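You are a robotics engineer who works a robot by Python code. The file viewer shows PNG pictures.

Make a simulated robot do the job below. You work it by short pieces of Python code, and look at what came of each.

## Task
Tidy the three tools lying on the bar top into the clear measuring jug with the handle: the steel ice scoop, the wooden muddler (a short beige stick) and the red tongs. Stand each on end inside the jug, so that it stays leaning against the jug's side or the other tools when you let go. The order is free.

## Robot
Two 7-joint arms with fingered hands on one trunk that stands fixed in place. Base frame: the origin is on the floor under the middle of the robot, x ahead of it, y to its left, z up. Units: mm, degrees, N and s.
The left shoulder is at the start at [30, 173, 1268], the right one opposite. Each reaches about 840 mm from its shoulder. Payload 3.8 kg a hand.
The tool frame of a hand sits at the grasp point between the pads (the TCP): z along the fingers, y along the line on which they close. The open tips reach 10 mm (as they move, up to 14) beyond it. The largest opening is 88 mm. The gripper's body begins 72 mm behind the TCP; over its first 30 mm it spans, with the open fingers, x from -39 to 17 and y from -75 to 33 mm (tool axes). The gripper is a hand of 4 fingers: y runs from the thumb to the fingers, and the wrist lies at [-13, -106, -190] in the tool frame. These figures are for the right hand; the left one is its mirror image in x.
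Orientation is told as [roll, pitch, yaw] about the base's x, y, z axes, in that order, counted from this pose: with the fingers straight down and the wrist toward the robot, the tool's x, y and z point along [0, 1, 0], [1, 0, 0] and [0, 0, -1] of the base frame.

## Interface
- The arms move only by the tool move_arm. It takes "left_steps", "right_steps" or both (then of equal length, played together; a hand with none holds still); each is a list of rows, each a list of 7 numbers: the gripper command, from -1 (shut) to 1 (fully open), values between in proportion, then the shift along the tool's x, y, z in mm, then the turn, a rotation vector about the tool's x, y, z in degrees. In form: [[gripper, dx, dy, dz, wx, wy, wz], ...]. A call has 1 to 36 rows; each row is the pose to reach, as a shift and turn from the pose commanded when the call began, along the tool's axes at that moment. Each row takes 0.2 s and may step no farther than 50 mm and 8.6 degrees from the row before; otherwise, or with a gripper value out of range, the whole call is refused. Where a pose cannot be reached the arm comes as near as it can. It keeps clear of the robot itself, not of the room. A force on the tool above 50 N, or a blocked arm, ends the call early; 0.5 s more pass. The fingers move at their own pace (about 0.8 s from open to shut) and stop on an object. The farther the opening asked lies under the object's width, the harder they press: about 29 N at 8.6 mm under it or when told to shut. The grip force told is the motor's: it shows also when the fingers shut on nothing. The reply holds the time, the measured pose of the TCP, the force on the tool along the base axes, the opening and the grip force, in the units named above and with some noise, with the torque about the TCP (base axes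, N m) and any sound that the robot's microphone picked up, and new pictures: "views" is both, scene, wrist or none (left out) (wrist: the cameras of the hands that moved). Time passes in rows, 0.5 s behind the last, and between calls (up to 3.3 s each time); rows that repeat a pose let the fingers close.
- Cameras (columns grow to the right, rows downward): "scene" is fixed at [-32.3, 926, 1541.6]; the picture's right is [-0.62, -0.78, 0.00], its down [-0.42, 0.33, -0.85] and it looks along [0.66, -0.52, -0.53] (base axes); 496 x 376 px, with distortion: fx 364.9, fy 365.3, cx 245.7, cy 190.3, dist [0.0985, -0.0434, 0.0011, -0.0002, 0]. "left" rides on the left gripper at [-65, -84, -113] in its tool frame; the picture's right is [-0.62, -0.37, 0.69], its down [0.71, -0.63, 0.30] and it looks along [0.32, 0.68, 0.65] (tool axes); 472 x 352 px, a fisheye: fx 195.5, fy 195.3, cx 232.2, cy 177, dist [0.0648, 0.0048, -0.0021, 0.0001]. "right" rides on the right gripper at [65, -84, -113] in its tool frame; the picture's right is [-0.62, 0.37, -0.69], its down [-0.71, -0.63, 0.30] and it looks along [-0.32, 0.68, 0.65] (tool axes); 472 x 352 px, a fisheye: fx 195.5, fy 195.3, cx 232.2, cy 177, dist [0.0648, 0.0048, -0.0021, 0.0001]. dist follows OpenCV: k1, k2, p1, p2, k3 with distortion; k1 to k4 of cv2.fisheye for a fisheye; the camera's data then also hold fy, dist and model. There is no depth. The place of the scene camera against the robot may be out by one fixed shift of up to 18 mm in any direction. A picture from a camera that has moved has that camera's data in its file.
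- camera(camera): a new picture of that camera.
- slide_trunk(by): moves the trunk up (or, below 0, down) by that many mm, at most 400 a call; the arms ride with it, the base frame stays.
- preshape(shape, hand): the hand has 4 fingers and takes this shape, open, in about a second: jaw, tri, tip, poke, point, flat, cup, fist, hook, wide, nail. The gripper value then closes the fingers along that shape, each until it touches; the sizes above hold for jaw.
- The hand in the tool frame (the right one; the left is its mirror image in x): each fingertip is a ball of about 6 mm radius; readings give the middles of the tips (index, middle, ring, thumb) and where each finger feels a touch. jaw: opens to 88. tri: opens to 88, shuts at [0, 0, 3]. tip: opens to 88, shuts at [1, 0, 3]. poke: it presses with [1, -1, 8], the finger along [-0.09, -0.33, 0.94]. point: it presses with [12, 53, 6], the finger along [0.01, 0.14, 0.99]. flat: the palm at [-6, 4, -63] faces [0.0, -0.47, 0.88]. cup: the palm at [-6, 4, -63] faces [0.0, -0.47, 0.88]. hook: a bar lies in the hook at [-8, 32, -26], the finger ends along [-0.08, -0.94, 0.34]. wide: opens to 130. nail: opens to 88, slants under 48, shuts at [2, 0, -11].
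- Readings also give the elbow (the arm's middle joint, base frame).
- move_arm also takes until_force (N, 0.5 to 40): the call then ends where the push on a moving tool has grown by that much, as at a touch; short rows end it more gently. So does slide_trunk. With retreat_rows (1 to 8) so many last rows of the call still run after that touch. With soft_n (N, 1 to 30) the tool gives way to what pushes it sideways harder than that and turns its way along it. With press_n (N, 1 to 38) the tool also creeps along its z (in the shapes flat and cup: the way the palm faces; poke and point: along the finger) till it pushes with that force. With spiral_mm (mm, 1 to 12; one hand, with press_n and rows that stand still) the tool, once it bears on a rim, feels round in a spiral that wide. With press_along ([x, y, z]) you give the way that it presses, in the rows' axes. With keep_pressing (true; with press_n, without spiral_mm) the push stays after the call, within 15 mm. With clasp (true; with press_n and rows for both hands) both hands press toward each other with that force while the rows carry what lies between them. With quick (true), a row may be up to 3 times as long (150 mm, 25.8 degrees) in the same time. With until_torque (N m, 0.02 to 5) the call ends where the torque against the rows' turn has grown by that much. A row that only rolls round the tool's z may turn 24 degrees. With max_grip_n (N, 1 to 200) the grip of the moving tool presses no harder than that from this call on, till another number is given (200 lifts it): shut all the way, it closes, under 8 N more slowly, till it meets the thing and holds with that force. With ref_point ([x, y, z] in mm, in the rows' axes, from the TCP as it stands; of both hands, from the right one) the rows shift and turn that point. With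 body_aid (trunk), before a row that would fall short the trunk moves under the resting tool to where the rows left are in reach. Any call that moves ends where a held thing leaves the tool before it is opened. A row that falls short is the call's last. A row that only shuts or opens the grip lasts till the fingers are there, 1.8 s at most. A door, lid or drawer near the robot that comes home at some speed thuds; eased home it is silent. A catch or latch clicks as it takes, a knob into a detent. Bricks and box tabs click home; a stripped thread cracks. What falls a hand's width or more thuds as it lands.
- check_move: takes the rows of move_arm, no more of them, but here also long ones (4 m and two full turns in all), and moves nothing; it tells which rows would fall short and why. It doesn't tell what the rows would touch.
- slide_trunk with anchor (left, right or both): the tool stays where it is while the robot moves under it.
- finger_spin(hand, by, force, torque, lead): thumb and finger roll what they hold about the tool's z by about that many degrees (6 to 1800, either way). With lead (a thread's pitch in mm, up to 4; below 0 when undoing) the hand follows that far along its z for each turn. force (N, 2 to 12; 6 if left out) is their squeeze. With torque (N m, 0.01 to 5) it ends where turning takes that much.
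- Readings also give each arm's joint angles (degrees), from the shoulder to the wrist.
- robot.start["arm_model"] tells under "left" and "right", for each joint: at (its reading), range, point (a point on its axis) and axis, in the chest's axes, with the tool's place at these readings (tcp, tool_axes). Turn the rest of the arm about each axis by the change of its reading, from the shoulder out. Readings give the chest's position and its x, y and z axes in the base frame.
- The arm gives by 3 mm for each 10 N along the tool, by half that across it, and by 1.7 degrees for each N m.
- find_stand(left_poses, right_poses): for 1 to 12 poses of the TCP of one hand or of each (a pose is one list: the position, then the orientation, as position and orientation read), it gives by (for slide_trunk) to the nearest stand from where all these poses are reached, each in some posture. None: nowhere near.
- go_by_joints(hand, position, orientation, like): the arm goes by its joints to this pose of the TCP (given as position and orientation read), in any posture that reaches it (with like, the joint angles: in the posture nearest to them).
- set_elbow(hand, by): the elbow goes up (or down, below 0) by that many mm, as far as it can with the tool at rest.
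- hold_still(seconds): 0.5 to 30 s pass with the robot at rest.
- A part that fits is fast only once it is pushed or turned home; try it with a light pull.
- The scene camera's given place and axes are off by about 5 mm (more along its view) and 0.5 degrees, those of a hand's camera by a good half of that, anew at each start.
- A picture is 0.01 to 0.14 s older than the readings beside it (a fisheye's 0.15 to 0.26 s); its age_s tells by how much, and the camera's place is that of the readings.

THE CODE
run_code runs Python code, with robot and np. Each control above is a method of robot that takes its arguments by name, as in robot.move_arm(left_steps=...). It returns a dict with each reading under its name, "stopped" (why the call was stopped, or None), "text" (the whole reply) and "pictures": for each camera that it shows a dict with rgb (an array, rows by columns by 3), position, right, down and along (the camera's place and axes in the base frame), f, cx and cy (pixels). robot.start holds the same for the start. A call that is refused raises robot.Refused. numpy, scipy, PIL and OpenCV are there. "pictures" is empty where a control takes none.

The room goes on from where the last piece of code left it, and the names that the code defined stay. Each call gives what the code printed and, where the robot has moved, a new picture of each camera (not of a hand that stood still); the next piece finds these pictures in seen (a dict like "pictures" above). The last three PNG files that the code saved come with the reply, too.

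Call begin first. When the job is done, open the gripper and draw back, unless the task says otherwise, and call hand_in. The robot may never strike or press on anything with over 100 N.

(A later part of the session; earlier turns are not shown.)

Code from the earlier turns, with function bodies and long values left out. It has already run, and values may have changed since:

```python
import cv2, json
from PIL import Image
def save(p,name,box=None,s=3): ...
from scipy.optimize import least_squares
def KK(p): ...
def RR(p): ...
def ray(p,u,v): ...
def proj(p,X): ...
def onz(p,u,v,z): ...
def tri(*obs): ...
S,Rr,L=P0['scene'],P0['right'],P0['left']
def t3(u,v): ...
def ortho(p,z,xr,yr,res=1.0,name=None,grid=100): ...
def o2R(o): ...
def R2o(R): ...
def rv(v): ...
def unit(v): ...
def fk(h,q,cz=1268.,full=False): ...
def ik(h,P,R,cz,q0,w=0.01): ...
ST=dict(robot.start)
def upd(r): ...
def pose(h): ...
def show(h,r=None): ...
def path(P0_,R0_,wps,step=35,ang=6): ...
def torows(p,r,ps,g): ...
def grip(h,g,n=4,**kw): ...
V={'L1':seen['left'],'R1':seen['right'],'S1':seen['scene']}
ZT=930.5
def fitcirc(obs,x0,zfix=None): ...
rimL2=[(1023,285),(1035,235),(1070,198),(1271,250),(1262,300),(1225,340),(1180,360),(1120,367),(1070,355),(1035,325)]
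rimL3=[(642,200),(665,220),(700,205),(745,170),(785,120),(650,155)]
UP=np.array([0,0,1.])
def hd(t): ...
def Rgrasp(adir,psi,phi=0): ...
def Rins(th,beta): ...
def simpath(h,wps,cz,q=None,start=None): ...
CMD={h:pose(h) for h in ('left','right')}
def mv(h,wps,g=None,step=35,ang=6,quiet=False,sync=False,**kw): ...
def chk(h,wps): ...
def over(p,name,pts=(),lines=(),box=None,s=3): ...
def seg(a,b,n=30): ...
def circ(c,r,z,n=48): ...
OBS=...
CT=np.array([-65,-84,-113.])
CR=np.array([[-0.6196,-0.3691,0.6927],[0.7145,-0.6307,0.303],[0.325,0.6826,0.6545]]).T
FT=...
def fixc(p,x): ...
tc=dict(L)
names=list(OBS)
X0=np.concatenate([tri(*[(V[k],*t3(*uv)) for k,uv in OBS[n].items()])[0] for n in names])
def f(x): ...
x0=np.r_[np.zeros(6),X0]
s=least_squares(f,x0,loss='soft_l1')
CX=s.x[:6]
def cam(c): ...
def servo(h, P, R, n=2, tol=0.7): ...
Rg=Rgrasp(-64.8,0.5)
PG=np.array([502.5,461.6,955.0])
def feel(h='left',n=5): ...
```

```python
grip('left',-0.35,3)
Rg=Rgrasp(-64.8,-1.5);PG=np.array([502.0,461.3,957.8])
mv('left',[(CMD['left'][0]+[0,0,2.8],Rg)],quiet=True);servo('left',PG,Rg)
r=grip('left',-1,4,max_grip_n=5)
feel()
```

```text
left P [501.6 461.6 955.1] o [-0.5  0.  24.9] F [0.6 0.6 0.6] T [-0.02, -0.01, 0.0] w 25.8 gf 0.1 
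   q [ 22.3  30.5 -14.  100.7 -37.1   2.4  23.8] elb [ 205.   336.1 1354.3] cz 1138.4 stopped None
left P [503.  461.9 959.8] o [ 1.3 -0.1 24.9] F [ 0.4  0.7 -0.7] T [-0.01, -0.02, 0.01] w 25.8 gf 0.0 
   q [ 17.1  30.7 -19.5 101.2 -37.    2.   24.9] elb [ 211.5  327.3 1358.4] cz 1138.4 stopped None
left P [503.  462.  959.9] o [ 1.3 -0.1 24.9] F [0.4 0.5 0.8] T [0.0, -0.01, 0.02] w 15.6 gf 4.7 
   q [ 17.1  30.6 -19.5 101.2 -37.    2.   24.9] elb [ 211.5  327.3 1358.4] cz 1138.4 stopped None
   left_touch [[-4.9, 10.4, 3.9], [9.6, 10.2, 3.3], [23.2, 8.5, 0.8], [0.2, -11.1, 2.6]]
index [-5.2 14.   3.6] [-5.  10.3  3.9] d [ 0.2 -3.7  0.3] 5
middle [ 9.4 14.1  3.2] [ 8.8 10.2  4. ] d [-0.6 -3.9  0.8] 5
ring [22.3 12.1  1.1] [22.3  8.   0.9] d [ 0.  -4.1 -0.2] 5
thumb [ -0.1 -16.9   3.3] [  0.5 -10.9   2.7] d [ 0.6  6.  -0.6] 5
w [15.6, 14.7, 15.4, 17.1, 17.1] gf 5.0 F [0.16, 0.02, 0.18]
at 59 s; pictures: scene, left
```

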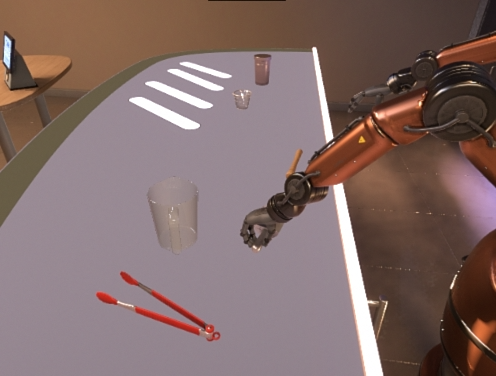

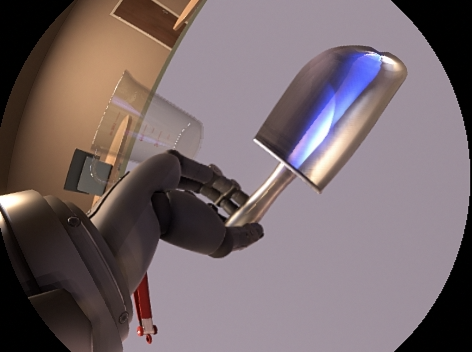

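```python
grip('left',-1,3,max_grip_n=12);grip('left',-1,3,max_grip_n=20);feel(n=3)
V['L16']=cam('left');save(V['L16'],'a')
mv('left',[(CMD['left'][0]+[0,0,25],Rg)],step=5)
feel(n=4)
V['L17']=cam('left');save(V['L17'],'b')
```

```text
left P [503.1 462.  959.8] o [ 1.3 -0.1 24.9] F [0.  0.5 0.4] T [0.02, -0.02, 0.0] w 15.5 gf 11.8 
   q [ 17.1  30.7 -19.5 101.2 -37.    2.   25. ] elb [ 211.5  327.3 1358.4] cz 1138.4 stopped None
   left_touch [[-5.3, 11.1, 3.9], [7.6, 10.0, 3.8], [22.3, 8.2, 1.1], [0.8, -10.5, 1.5]]
left P [503.1 461.9 959.7] o [ 1.3 -0.1 24.9] F [ 0.4  0.  -0.4] T [-0.01, -0.02, -0.03] w 13.8 gf 19.8 
   q [ 17.2  30.7 -19.5 101.2 -37.    2.   24.9] elb [ 211.5  327.3 1358.4] cz 1138.4 stopped None
   left_touch [[-5.5, 10.8, 3.9], [8.9, 10.7, 3.4], [22.2, 7.5, 0.9], [1.2, -11.0, 1.9]]
index [-5.1 14.6  3.2] [-5.3 11.1  3.6] d [-0.2 -3.5  0.4] 3
middle [ 8.7 14.4  3.4] [ 9.2 10.1  3.8] d [ 0.5 -4.3  0.4] 3
ring [22.5 12.   0. ] [23.5  7.5  1.1] d [ 1.  -4.5  1.1] 3
thumb [  0.5 -14.7   1.4] [  0.9 -10.8   2. ] d [0.4 3.9 0.6] 3
w [13.9, 13.9, 13.9] gf 19.8 F [0.57, -0.3, 0.07]
left P [502.  461.  983.4] o [ 1.4 -0.1 24.9] F [ 0.3 -0.2 -1.7] T [0.09, 0.0, 0.01] w 13.6 gf 20.1 
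   q [ 18.1  27.4 -16.7 101.  -36.9   5.9  23.7] elb [ 198.9  325.3 1370.8] cz 1138.4 stopped None
   left_touch [[-5.0, 10.0, 2.0], [9.3, 10.0, 3.2], [21.4, 7.9, 0.5], [1.6, -11.6, 1.8]]
index [-5.1 14.6  3.2] [-4.7 10.1  3.1] d [ 0.4 -4.5 -0.1] 4
middle [10.2 13.4  3.5] [ 8.9 10.1  2.7] d [-1.3 -3.3 -0.8] 4
ring [22.9 10.6  0.1] [21.9  8.2  0. ] d [-1.  -2.4 -0.1] 4
thumb [  0.5 -14.7   1.4] [  0.9 -11.4   1.8] d [0.4 3.3 0.4] 4
w [13.6, 13.6, 13.6, 13.6] gf 20.0 F [0.2, -0.08, -1.15]
at 65 s; pictures: scene, left, a.png, b.png
```

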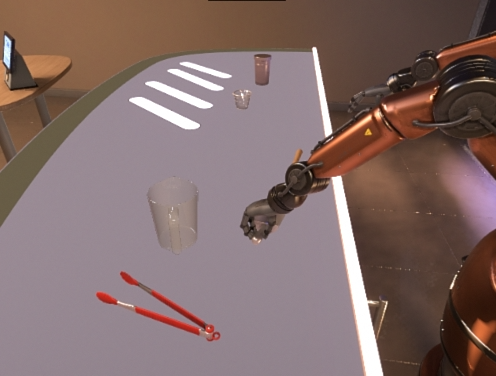

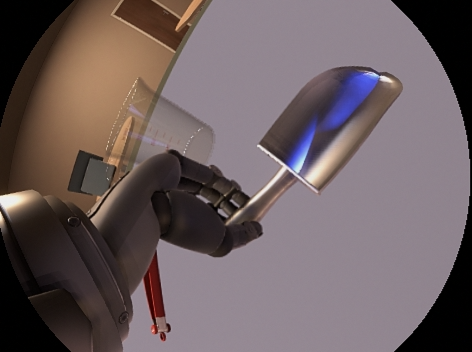

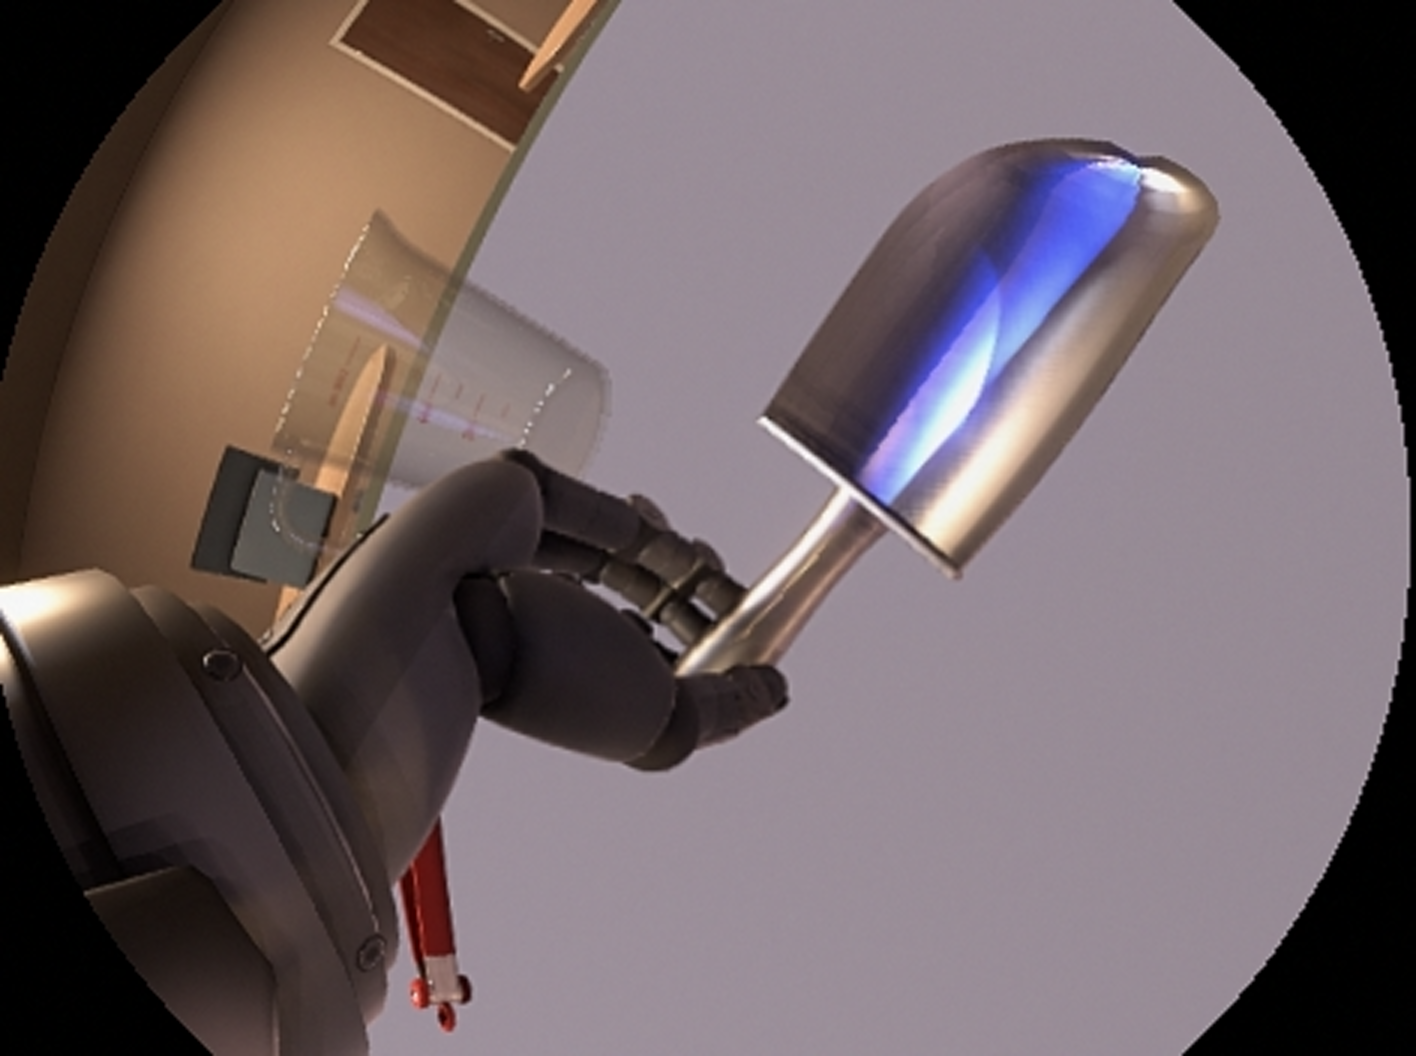

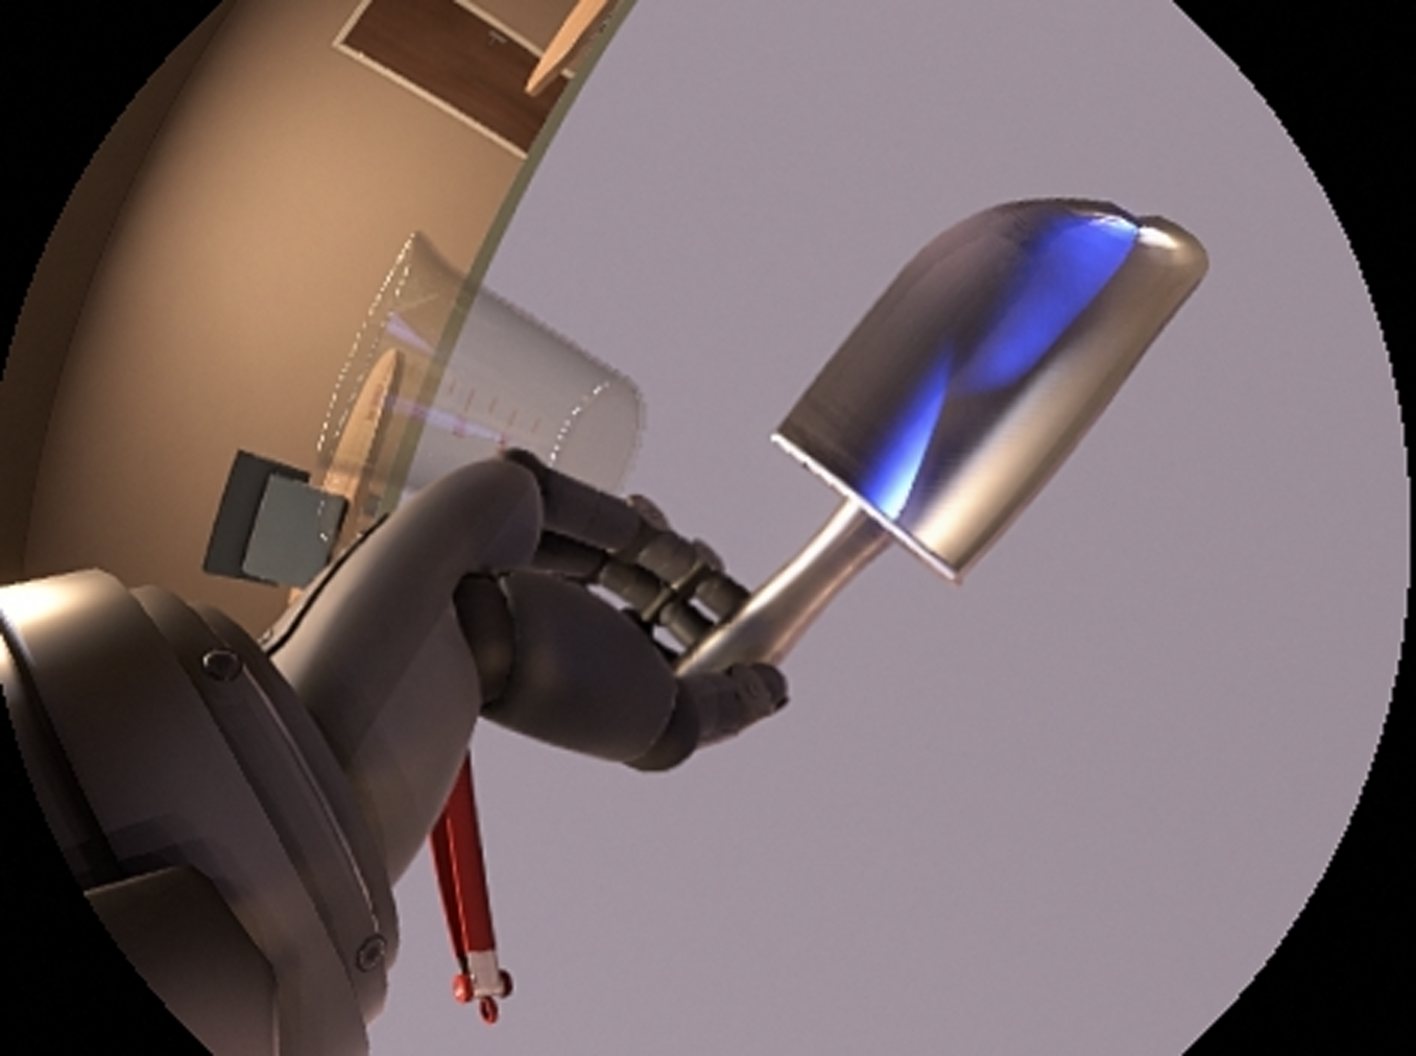

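```python
def onsphere(p,u,v,c,r):
    o,d=ray(p,u,v);b=d@(o-c);return o+d*(-b+np.sqrt(b*b-(o-c)@(o-c)+r*r))
P,R=pose('left');pin=P+R@[0,0,3]
tip=onsphere(V['L17'],*t3(1138,216),pin,188.7);print('tip',tip,R.T@(tip-P))
print('before',onsphere(V['L16'],*t3(1138,156),np.array([503,462,956.7]),188.7))
Pc,Rc=CMD['left']
d=pin-tip;el=np.degrees(np.arcsin(d[2]/np.linalg.norm(d)));ax=unit(np.cross(d,UP));print(el,ax)
piv=tip.copy();piv[2]=ZT+1
ER=[]
for a in np.linspace(0,80-el,9)[1:]:
    Q=rv(ax*a);ER.append((piv+Q@(Pc-piv),Q@Rc))
simpath('left',ER,1138)
print(chk('left',ER))
```

```text
tip [605.2 310.9 931. ] [-180.8   30.2   47.9]
before [606.6 306.6 930.1]
15.14207100508943 [ 0.8  0.6 -0. ]
[ 506.9  454.4 1008.7] [ 9.5  1.3 25.3] q [  2.4  28.4 -30.3  99.5 -43.4  12.4  31.9] err 0.0 elb [ 209.   289.6 1382.3] wr [ 423.1  393.9 1200.4] 455
[ 514.   444.  1032.4] [17.5  2.6 25.6] q [ -7.4  30.1 -36.7  97.1 -48.9  20.7  36.9] err 0.0 elb [ 217.   261.3 1388.1] wr [ 445.5  361.2 1221.9] 464
[ 523.   430.9 1054.2] [25.5  3.8 26. ] q [-13.8  32.6 -39.2  93.7 -52.1  29.8  38.5] err 0.0 elb [ 226.1  237.7 1388.3] wr [ 469.5  326.4 1237.6] 476
[ 533.6  415.4 1073.5] [33.6  5.  26.6] q [-18.3  36.1 -40.2  89.3 -53.7  38.8  37.9] err 0.0 elb [ 238.2  214.9 1383.3] wr [ 494.4  290.1 1247.2] 491
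[ 545.7  397.9 1089.9] [41.7  6.  27.4] q [-21.4  40.8 -40.5  83.8 -54.4  47.5  36. ] err 0.0 elb [ 253.1  192.  1372.7] wr [ 519.9  253.  1250.4] 509
[ 558.9  378.6 1103.2] [49.8  7.  28.3] q [-23.3  46.3 -40.5  77.3 -54.8  55.8  33. ] err 0.0 elb [ 270.   169.3 1356.1] wr [ 545.3  215.9 1247.3] 529
[ 573.1  358.  1113. ] [57.9  7.8 29.4] q [-24.2  52.7 -40.4  69.7 -55.1  63.6  29.1] err 0.0 elb [ 287.9  147.6 1333. ] wr [ 570.3  179.6 1237.9] 550
[ 587.9  336.4 1119.3] [66.1  8.4 30.5] q [-24.1  59.8 -40.5  60.5 -55.6  71.3  24.3] err 0.0 elb [ 305.9  128.4 1302.4] wr [ 594.2  144.7 1222.4] 571
every row is in reach
left fingertips at the last pose, as now bent (base frame): [[598.0, 343.0, 1112.0], [596.0, 348.0, 1126.0], [595.0, 351.0, 1139.0], [575.0, 330.0, 1121.0]]
at 65 s; pictures: scene
```

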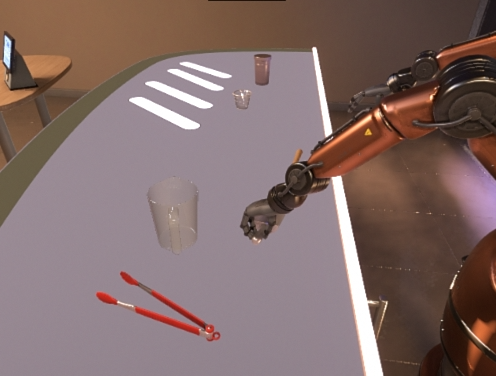

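```python
ER2=[(P_+[0,0,0.7*(i+1)],R_) for i,(P_,R_) in enumerate(ER)]
r=mv('left',ER2[:4],step=10,ang=3)
V['L18']=cam('left');save(V['L18'],'a')
print(onsphere(V['L18'],*t3(1138,216),pose('left')[0]+pose('left')[1]@[0,0,3],188.7))
if not r['stopped'] and abs(ST['left_contact_force'][2])<3 and ST['left_grip_width']>11:
    r=mv('left',ER2[4:],step=10,ang=3)
    feel(n=3)
    V['L19']=cam('left');save(V['L19'],'b')
```

```text
left P [ 533.6  413.5 1077.5] o [33.5  4.8 26.6] F [-0.1  0.5 -0.5] T [0.01, -0.01, 0.0] w 13.4 gf 20.2 
   q [-20.5  36.6 -43.3  89.3 -51.   37.9  36.2] elb [ 236.5  208.1 1385.5] cz 1138.4 stopped None
   left_touch [[-4.9, 9.1, 4.0], [8.8, 9.9, 2.5], [22.6, 9.0, -0.7], [2.1, -10.3, 2.7]]
[606.7 311.7 935.5]
left P [ 587.9  335.2 1125.4] o [66.   8.5 30.2] F [ 0.3 -0.2 -1. ] T [-0.01, 0.0, 0.02] w 12.8 gf 20.2 
   q [-25.7  59.7 -43.2  61.  -53.4  70.2  22.9] elb [ 302.3  122.9 1304.5] cz 1138.4 stopped None
   left_touch [[-6.4, 9.4, 4.2], [9.6, 10.6, 2.3], [23.0, 8.3, -1.3], [0.3, -9.1, 3.0]]
index [-6.9 12.1  2.9] [-5.6  9.   3.9] d [ 1.3 -3.1  1. ] 3
middle [ 9.7 14.5  3. ] [ 8.4 11.5  2.9] d [-1.3 -3.  -0. ] 3
ring [23.  12.8 -1.4] [21.6  8.7 -1. ] d [-1.4 -4.   0.5] 3
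thumb [ -0.7 -12.7   1.9] [ 0.2 -9.   2.4] d [0.9 3.7 0.5] 3
w [12.8, 12.9, 12.9] gf 19.8 F [-0.1, -0.07, -1.3]
at 72 s; pictures: scene, left, a.png, b.png
```

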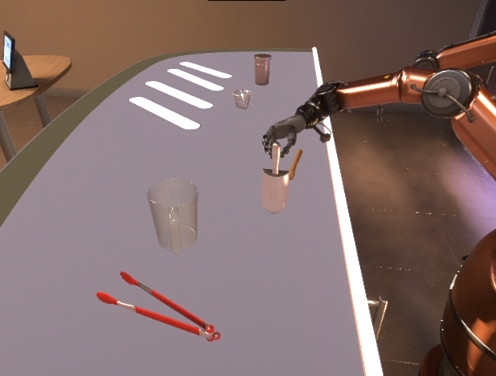

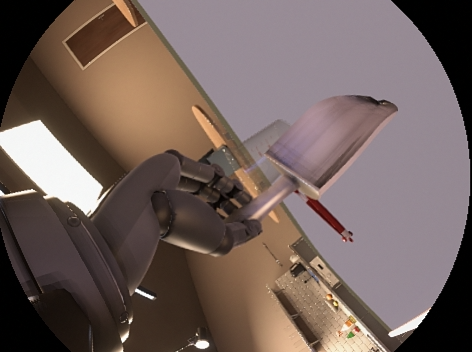

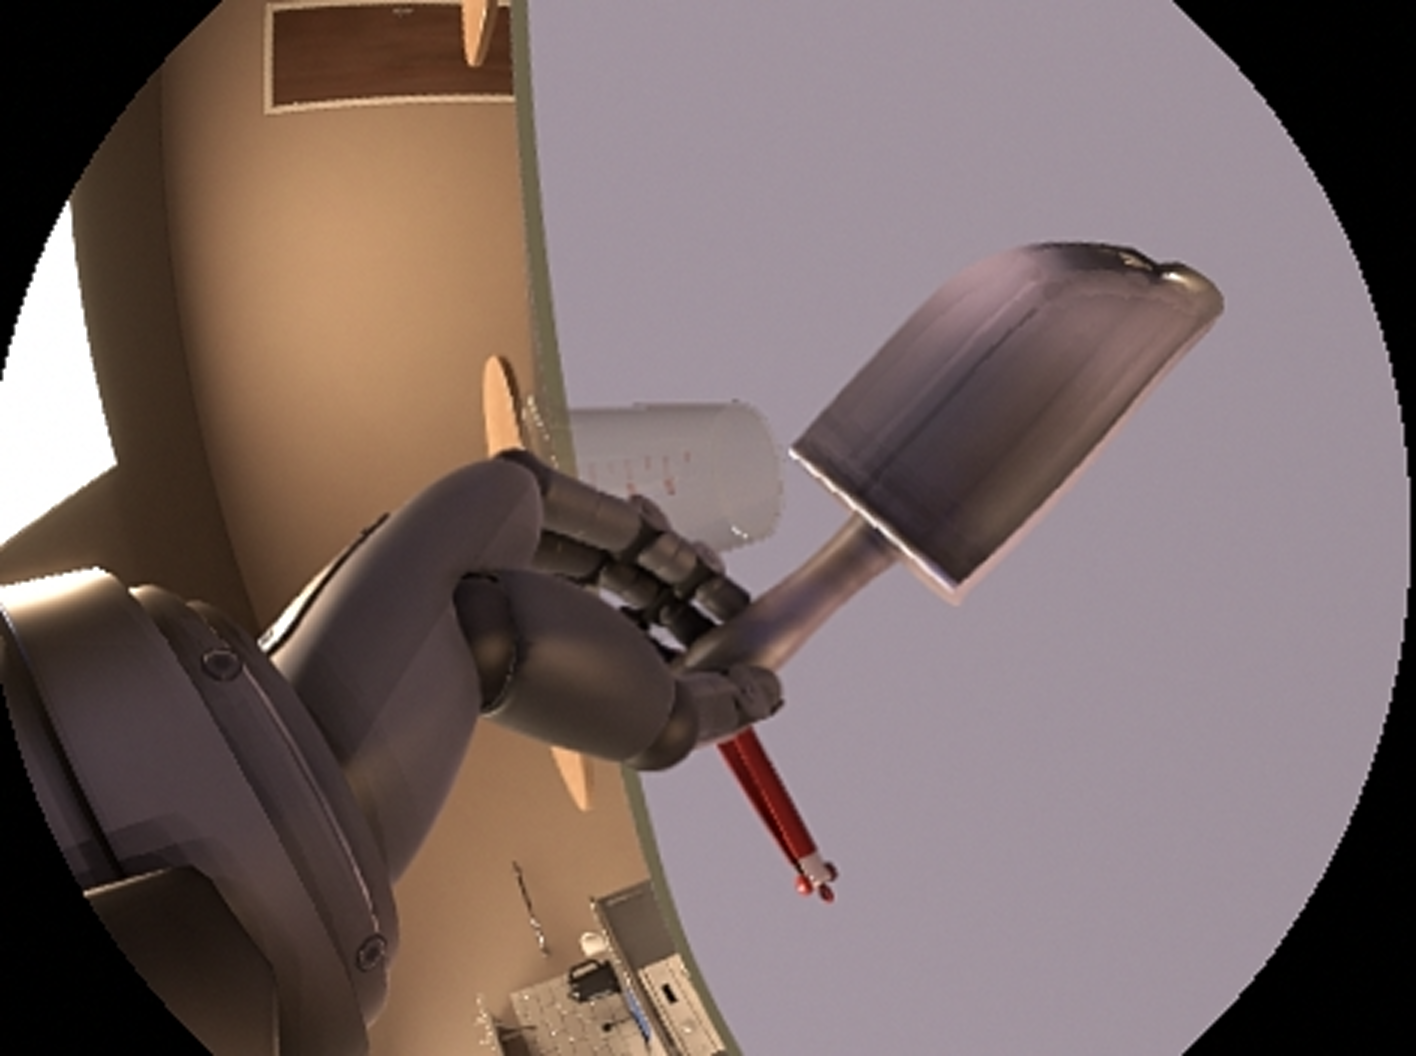

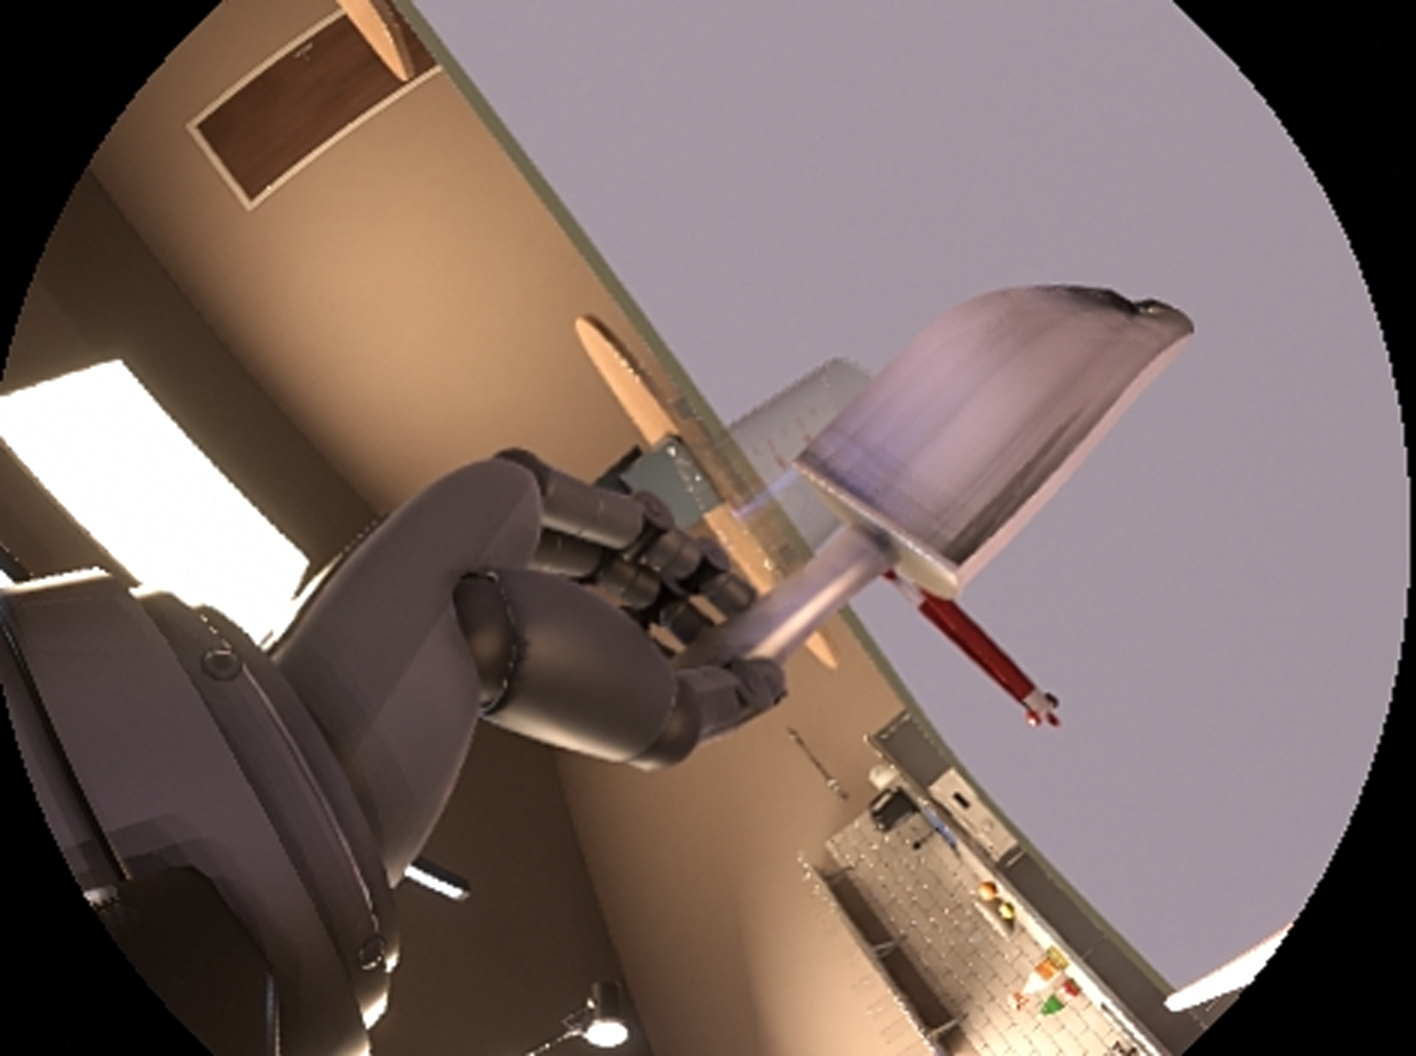

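```python
SM={'fc':[553.7,429.6,967.9],'nc':[491.8,400.1,950.6],'notch':[590.9,296.8,927.7],'ball':[491,486.1,954.3],'neck':[523.1,417.9,948]}
SM={k:np.array(v) for k,v in SM.items()}
sx=unit(SM['notch']-SM['ball']);sy=SM['fc']-SM['nc'];sy=unit(sy-sx*(sy@sx));sz=np.cross(sx,sy)
SB=np.array([sx,sy,sz]).T;SM={k:SB.T@(v-SM['notch']) for k,v in SM.items()};print(SM)
def fitscoop(p,obs,P,R,pinch=(0,0,3)):
    pin=P+R@np.array(pinch)
    Ri=R@np.array([[-1,0,0],[0,1,0],[0,0,-1.]]).T
    def f(x):
        Q=rv(x[3:])@Ri;o=[(proj(p,x[:3]+Q@SM[k])[0]-t3(*uv)) for k,uv in obs.items()]
        b=x[:3]+Q@SM['ball'];n=x[:3]+Q@SM['neck'];o.append(np.cross(pin-b,unit(n-b))*0.7)
        return np.concatenate(o)
    s=least_squares(f,np.r_[pin+Ri@[188,0,0],0,0,0]);Q=rv(s.x[3:])@Ri
    print('res',s.fun,'tip',s.x[:3],'tool',R.T@(s.x[:3]-P),'len',np.linalg.norm(s.x[:3]-pin));print(np.round(Q,2).tolist())
    return s.x[:3],Q
P,R=pose('left')
tp,Q=fitscoop(V['L19'],{'fc':(792,463),'nc':(954,594),'notch':(1137,305),'neck':(868,540)},P,R)
sc=cam('scene');over(sc,'a',[tp+Q@v for v in SM.values()]+[P],box=(200,90,350,230),s=7)
V['L20']=cam('left');save(V['L20'],'b')
```

```text
{'fc': array([-138.7,   33.9,   15.3]), 'nc': array([-139.4,  -36.8,   15.3]), 'notch': array([0., 0., 0.]), 'ball': array([-215.7,    0. ,   -0. ]), 'neck': array([-140.2,   -2.6,    3.8])}
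res [-2.4 -1.2  0.9 -1.4  1.   0.3  0.2  2.1  1.2  0.7 -0.1] tip [584.6 339.5 940.9] tool [-164.4   26.4   79.4] len 183.19646985317087
[[-0.0, 0.8, 0.61], [-0.01, 0.61, -0.8], [-1.0, -0.01, 0.01]]
at 72 s; pictures: a.png, b.png
```

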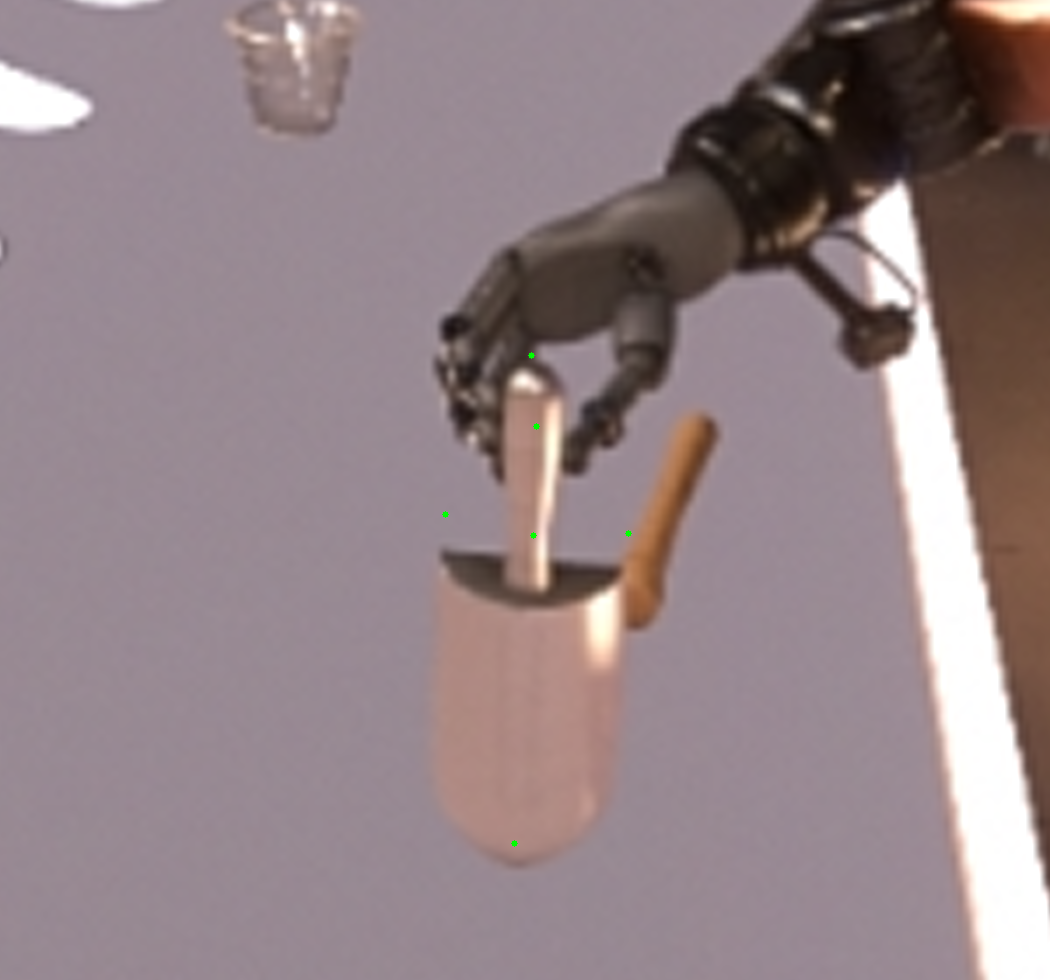

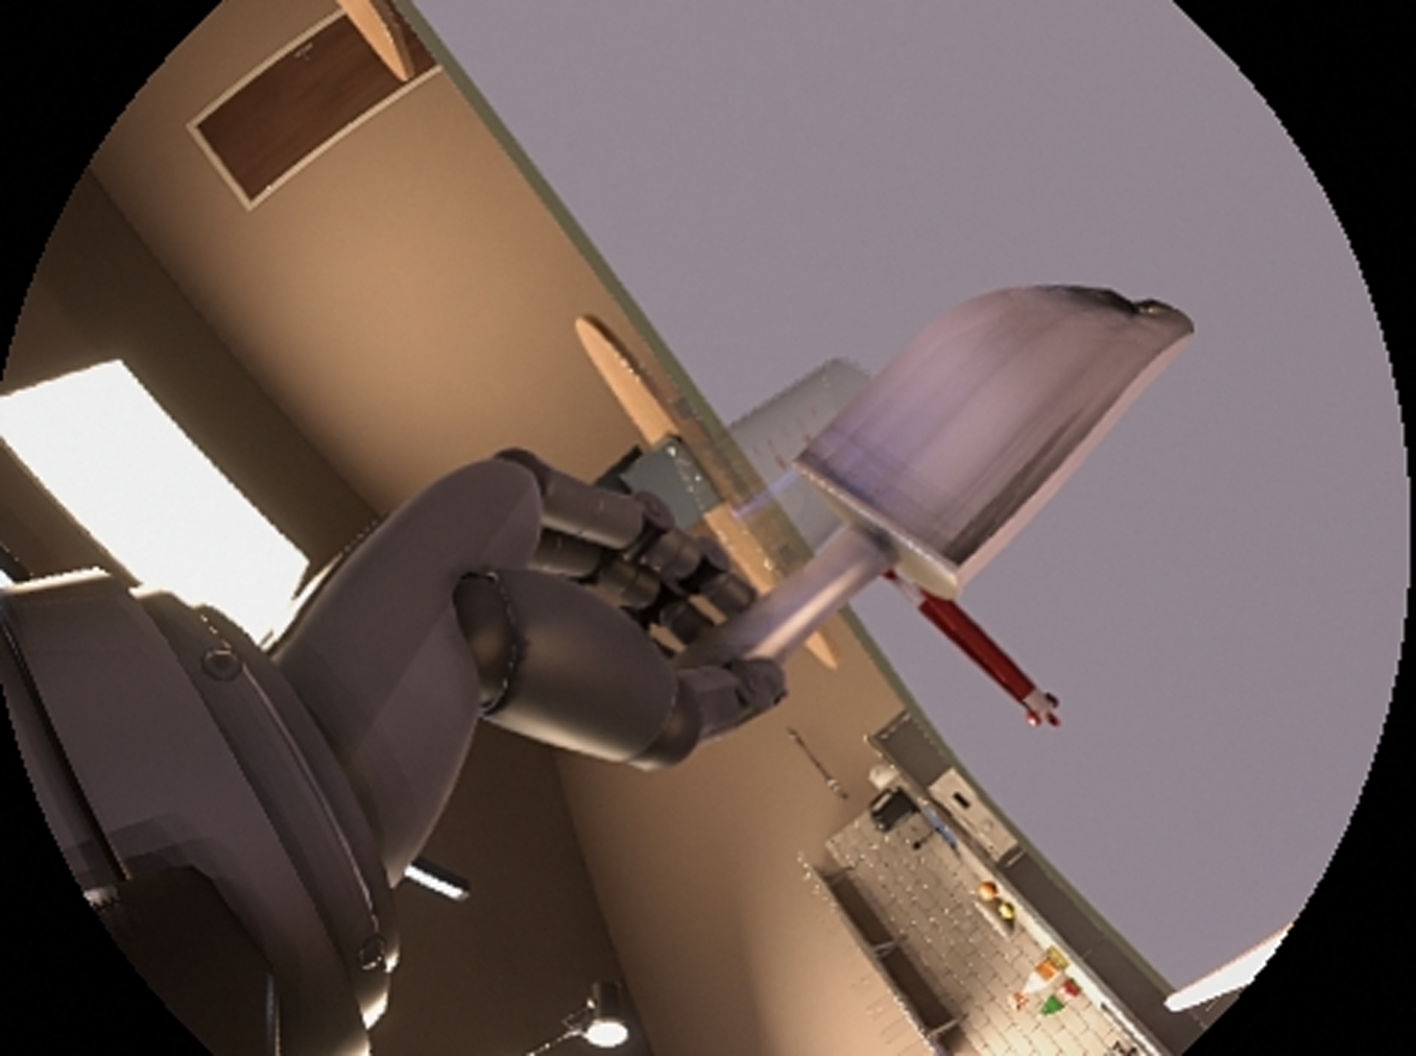

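```python
print(fitcirc([(V['L2'],rimL2),(V['L3'],rimL3)],[667,602,55,1085]))
print(fitcirc([(V['L2'],rimL2),(V['L3'],rimL3)],[667,602,55,1085],1073))
print(fitcirc([(V['L2'],[(1115,440),(1145,477),(1190,490),(1240,468),(1266,420)]),(V['L3'],[(808,325),(840,344),(890,320),(922,280),(928,250)]),(V['L13'],[(642,302),(700,272),(740,222),(755,175)]),(V['L14'],[(528,418),(570,385),(595,335),(600,297)])],[667,602,45,930],ZT+1))
JC=np.array([668.,599,ZT])
jl=[circ(JC,61,1073),circ(JC,48,ZT+1)]
over(V['L2'],'a',[],jl,box=(320,30,450,180),s=6);over(V['L14'],'b',[],jl,box=(90,30,220,170),s=6);over(V['L3'],'c',[],jl,box=(200,0,330,140),s=6)
TIPT=R.T@(tp-P)
Rup=rv([0,0,70-127.3])@CMD['left'][1]
E=hd(70)
def Rt(tau): return rv(np.cross(UP,E)*tau)@Rup
def attip(tipw,R_): return (np.array(tipw,float)-R_@TIPT,R_)
wp=[attip([590,450,955],Rup)]
q=simpath('left',wp,1138)
wp2=[attip([590,450,1095],Rup),attip(JC+E*8+[0,0,165],Rup),attip(JC+E*10+[0,0,60],Rup),attip(JC+E*19+[0,0,3],Rt(8))]
simpath('left',wp2,1268,q,(wp[0][0]+[0,0,130],Rup))
```

```text
(array([ 673.8,  601.5,   62.6, 1069.9]), array([-2.1,  0.3,  1. , -2.4, -0.1,  0.9,  0.5,  0.2, -0.2, -1.3, -4. ,  1.1,  2. ,  2.1, -1.6,  3.5]))
(array([ 668.9,  599.7,   61.5, 1085. ]), array([-1.5,  1.9,  3.1, -2.8, -1.4, -0.8, -1.3, -1.5, -1.3, -1.7, -5. ,  2.3,  4.1,  4.7,  0.9,  0.3]))
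(array([663.1, 596.2,  48.4, 930. ]), array([ 0. , -3.4, -3.1, -3.7,  0.5, -0.9,  2.3, -1.1, -0.9,  0.7,  1.2,  2.4,  1.1, -0.5,  1.3,  3.3,  0.6,  0.3]))
[ 587.8  444.5 1139.4] [ 66.1   8.4 -26.8] q [  -5.6   23.1  -27.7  102.4 -151.    19.    65.1] err 0.0 elb [ 186.2  271.9 1404.8] wr [ 429.9  335.6 1242.5] 444
[ 587.8  444.5 1279.4] [ 66.1   8.4 -26.8] q [  -7.6   22.5  -29.7  101.8 -148.7   17.5   63.1] err 0.0 elb [ 182.6  268.8 1538. ] wr [ 429.9  335.6 1382.5] 447
[ 668.5  601.1 1279.9] [ 66.1   8.4 -26.8] q [  20.3   44.3  -18.    52.1 -155.4   -9.6   66.9] err 0.0 elb [ 259.6  335.4 1429.9] wr [ 510.7  492.1 1383. ] 588
[ 669.2  602.9 1174.9] [ 66.1   8.4 -26.8] q [  32.5   50.8    1.7   57.1 -161.     3.9   59.4] err 0.0 elb [ 259.8  370.5 1384.1] wr [ 511.3  494.  1278. ] 579
[ 681.1  635.6 1116.9] [ 58.1   7.4 -27.9] q [  34.4   68.7   -5.1   25.  -160.3  -17.3   68.6] err 0.0 elb [ 286.5  370.8 1285.6] wr [ 528.6  541.5 1240.8] 621
at 72 s; pictures: a.png, b.png, c.png
```

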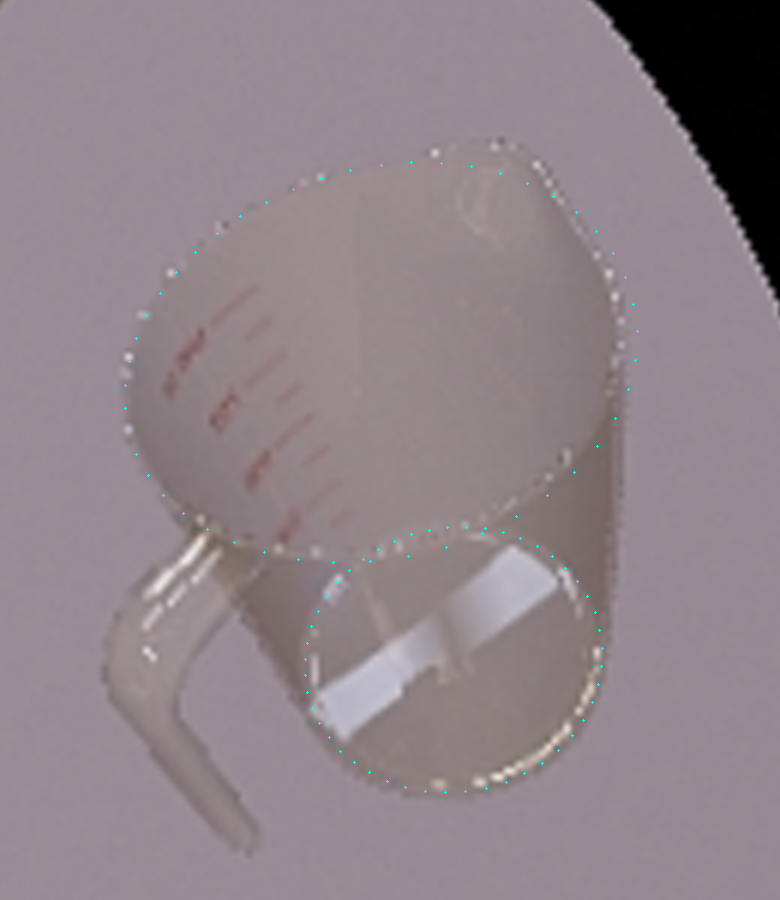

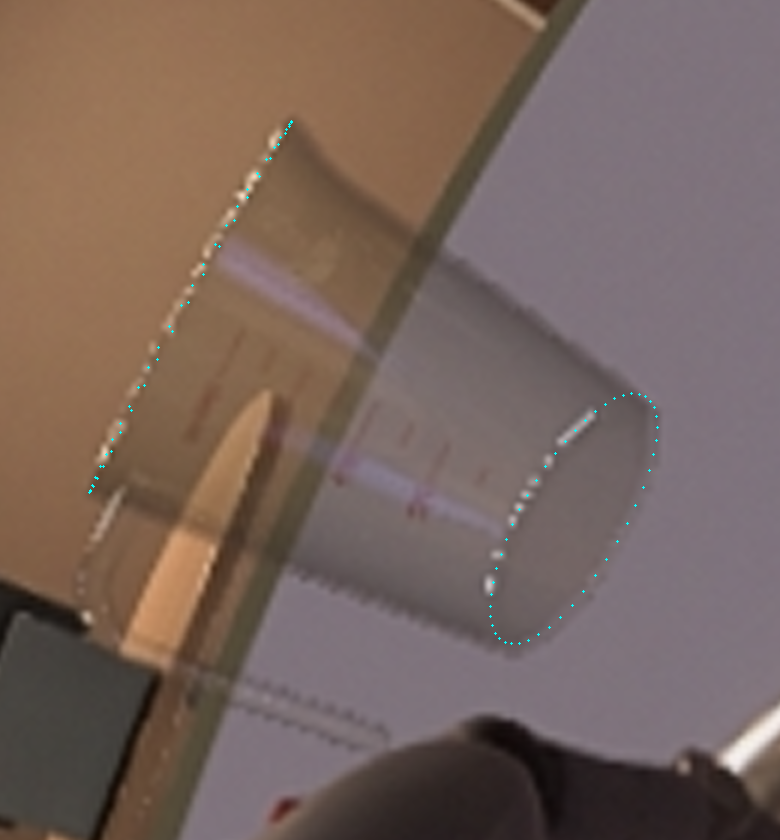

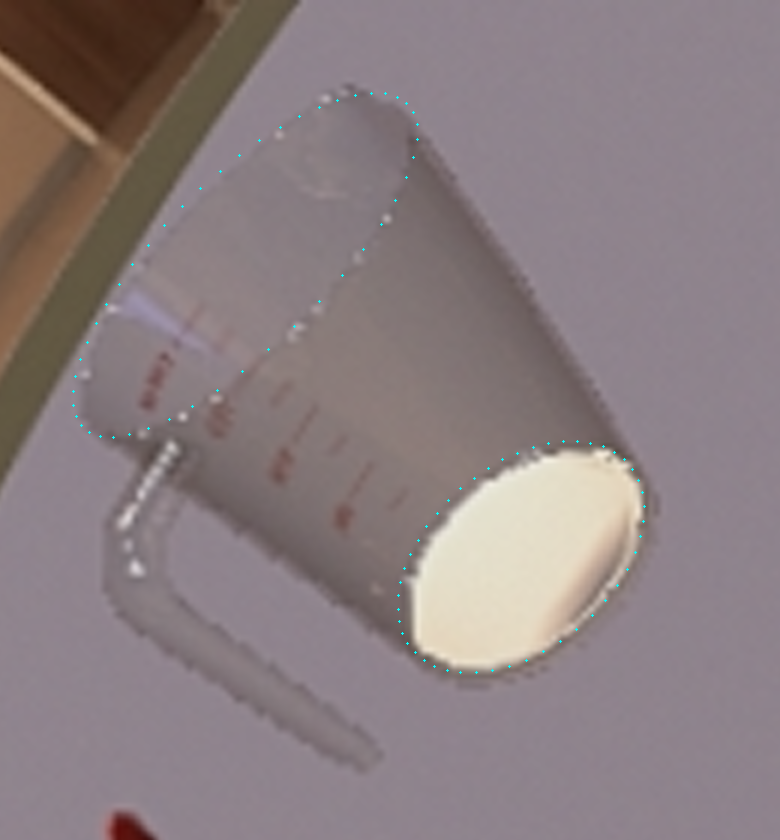

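```python
JC=np.array([666.,598,ZT])
r=mv('left',[attip([590,450,955],Rup)],step=8,ang=2)
V['L21']=cam('left');save(V['L21'],'a')
print(ST['left_fingertips'])
```

```text
left P [ 587.9  417.7 1136.2] o [ 66.2   8.6 -13. ] F [0.2 0.1 0. ] T [0.01, 0.0, 0.0] w 0.0 gf 2.8 
   q [ -31.    36.8  -54.6   99.8 -117.7   20.1   57. ] elb [ 225.8  179.3 1399.1] cz 1138.4 stopped stopped in row 24 (left hand): the held thing left the tool; the commanded pose is now the measured one
[[-4.4, 5.8, 4.1], [8.5, 6.9, 4.0], [23.0, 7.6, -0.3], [1.2, -4.7, 3.1]]
at 78 s; pictures: scene, left, a.png
```

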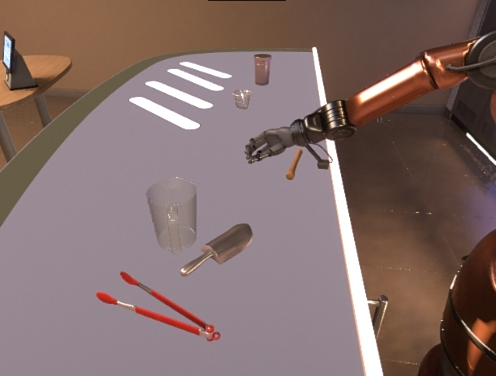

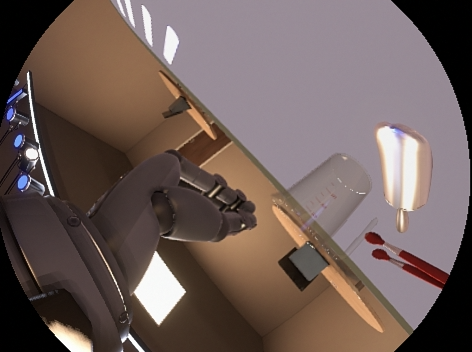

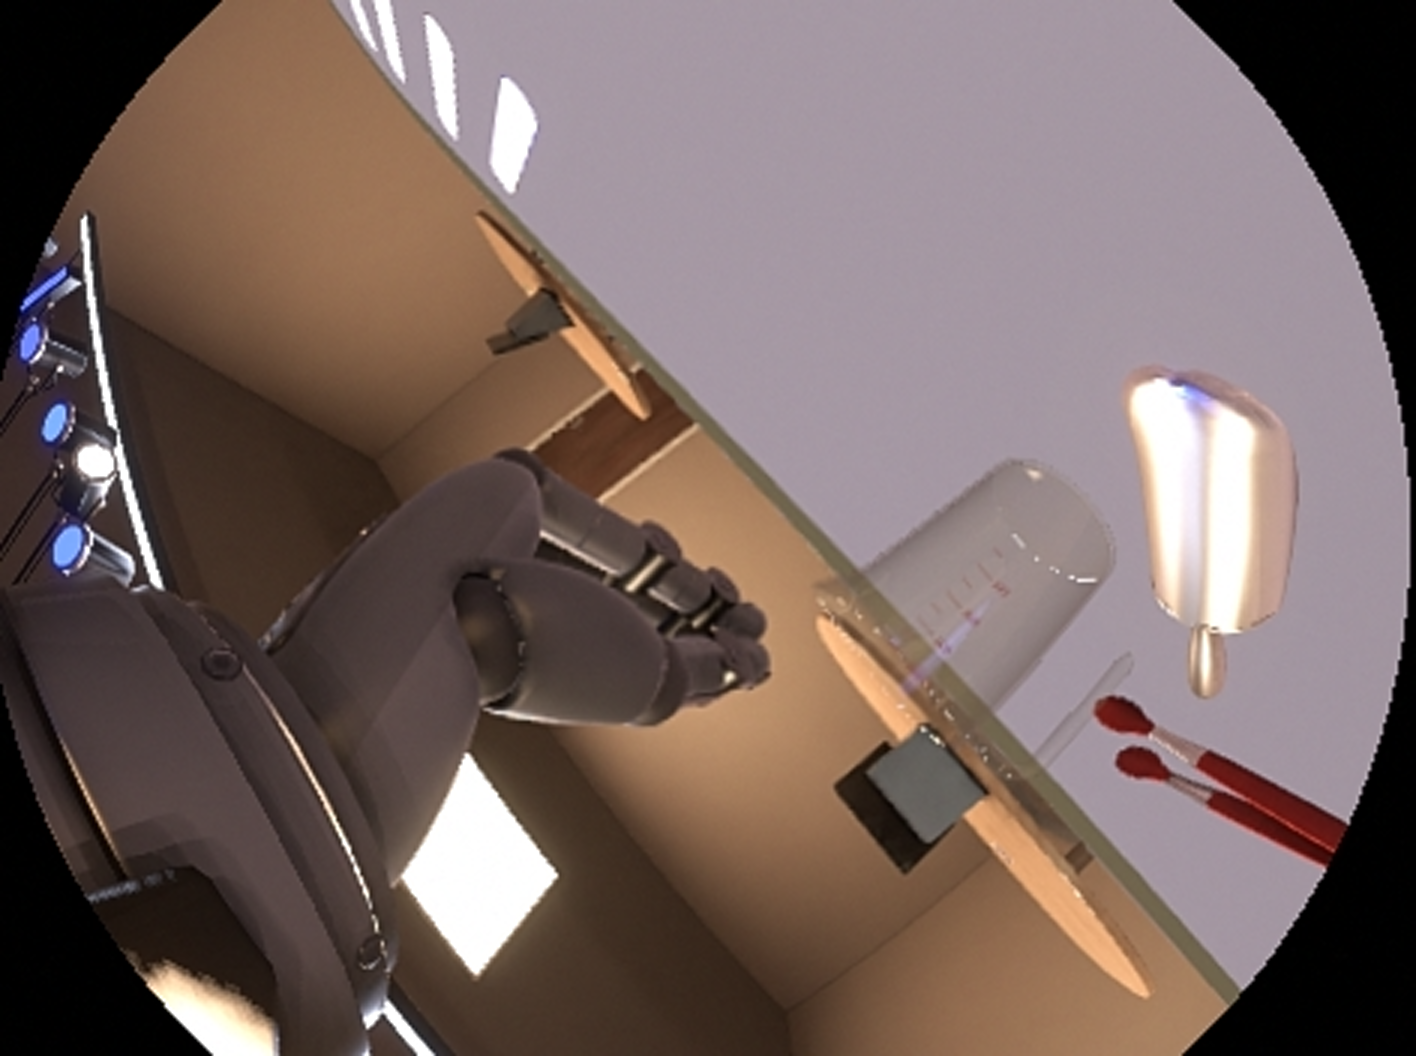

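```python
print(r['text'][-900:])
sc=cam('scene')
a=np.concatenate([cv2.resize(np.asarray(p['rgb'])[165:290,135:265],None,fx=5,fy=5,interpolation=cv2.INTER_CUBIC) for p in (S,sc)],1);Image.fromarray(a.astype(np.uint8)).save('a.png')
print(chk('left',[([480,500,1190],o2R([30,0,20])),([450,640,1190],o2R([0,-5,60]))]))
mv('left',[([480,500,1190],o2R([30,0,20])),([450,640,1190],o2R([0,-5,60]))],g=1,max_grip_n=10)
V['L22']=cam('left');over(V['L22'],'b',[],jl)
```

```text
5.8, 4.1], [8.5, 6.9, 4.0], [23.0, 7.6, -0.3], [1.2, -4.7, 3.1]]
left_joint angles: [-31.0, 36.8, -54.6, 99.8, -117.7, 20.1, 57.0]
left_elbow: [225.8, 179.3, 1399.1]
right_position: [641.5, -99.9, 1111.6]
right_orientation: [-0.2, -9.8, 19.9]
right_contact_force: [-0.3, 0.5, 0.4]
right_ft_torque: [0.02, -0.04, 0.0]
right_grip_width: 87.5
right_grip_force: 0.1
right_shape: jaw
right_fingertips: [[5.8, 49.3, 2.9], [-8.7, 50.3, 2.8], [-22.9, 49.8, -0.1], [-0.3, -50.4, 0.3]]
right_joint angles: [1.1, 35.5, 12.8, 84.4, -36.2, 20.7, 8.2]
right_elbow: [245.4, -253.7, 1366.4]
left joints allow a turn about the tool's z of: [0.0, -170.0]
trunk travel left (down, up): [-145.0, 445.0]
chest position: [0.7, 1.2, 1138.4]
chest axes: [[1.0, 0.0, -0.0004], [0.0, 1.0, 0.0002], [0.0004, -0.0002, 1.0]]
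stopped in row 24 (left hand): the held thing left the tool; the commanded pose is now the measured one
every row is in reach
left fingertips at the last pose, as now bent (base frame): [[456.0, 641.0, 1186.0], [444.0, 648.0, 1187.0], [431.0, 654.0, 1190.0], [447.0, 638.0, 1187.0]]
left P [ 449.5  640.3 1190.6] o [ 0.2 -4.9 60. ] F [-0.8 -1.  -0.5] T [0.0, -0.02, 0.01] w 81.9 gf 0.0 
   q [ 11.1  23.6 -41.3  66.7 -10.9  39.4  19. ] elb [ 175.3  319.9 1386.1] cz 1138.4 stopped None
at 83 s; pictures: scene, left, a.png, b.png
```

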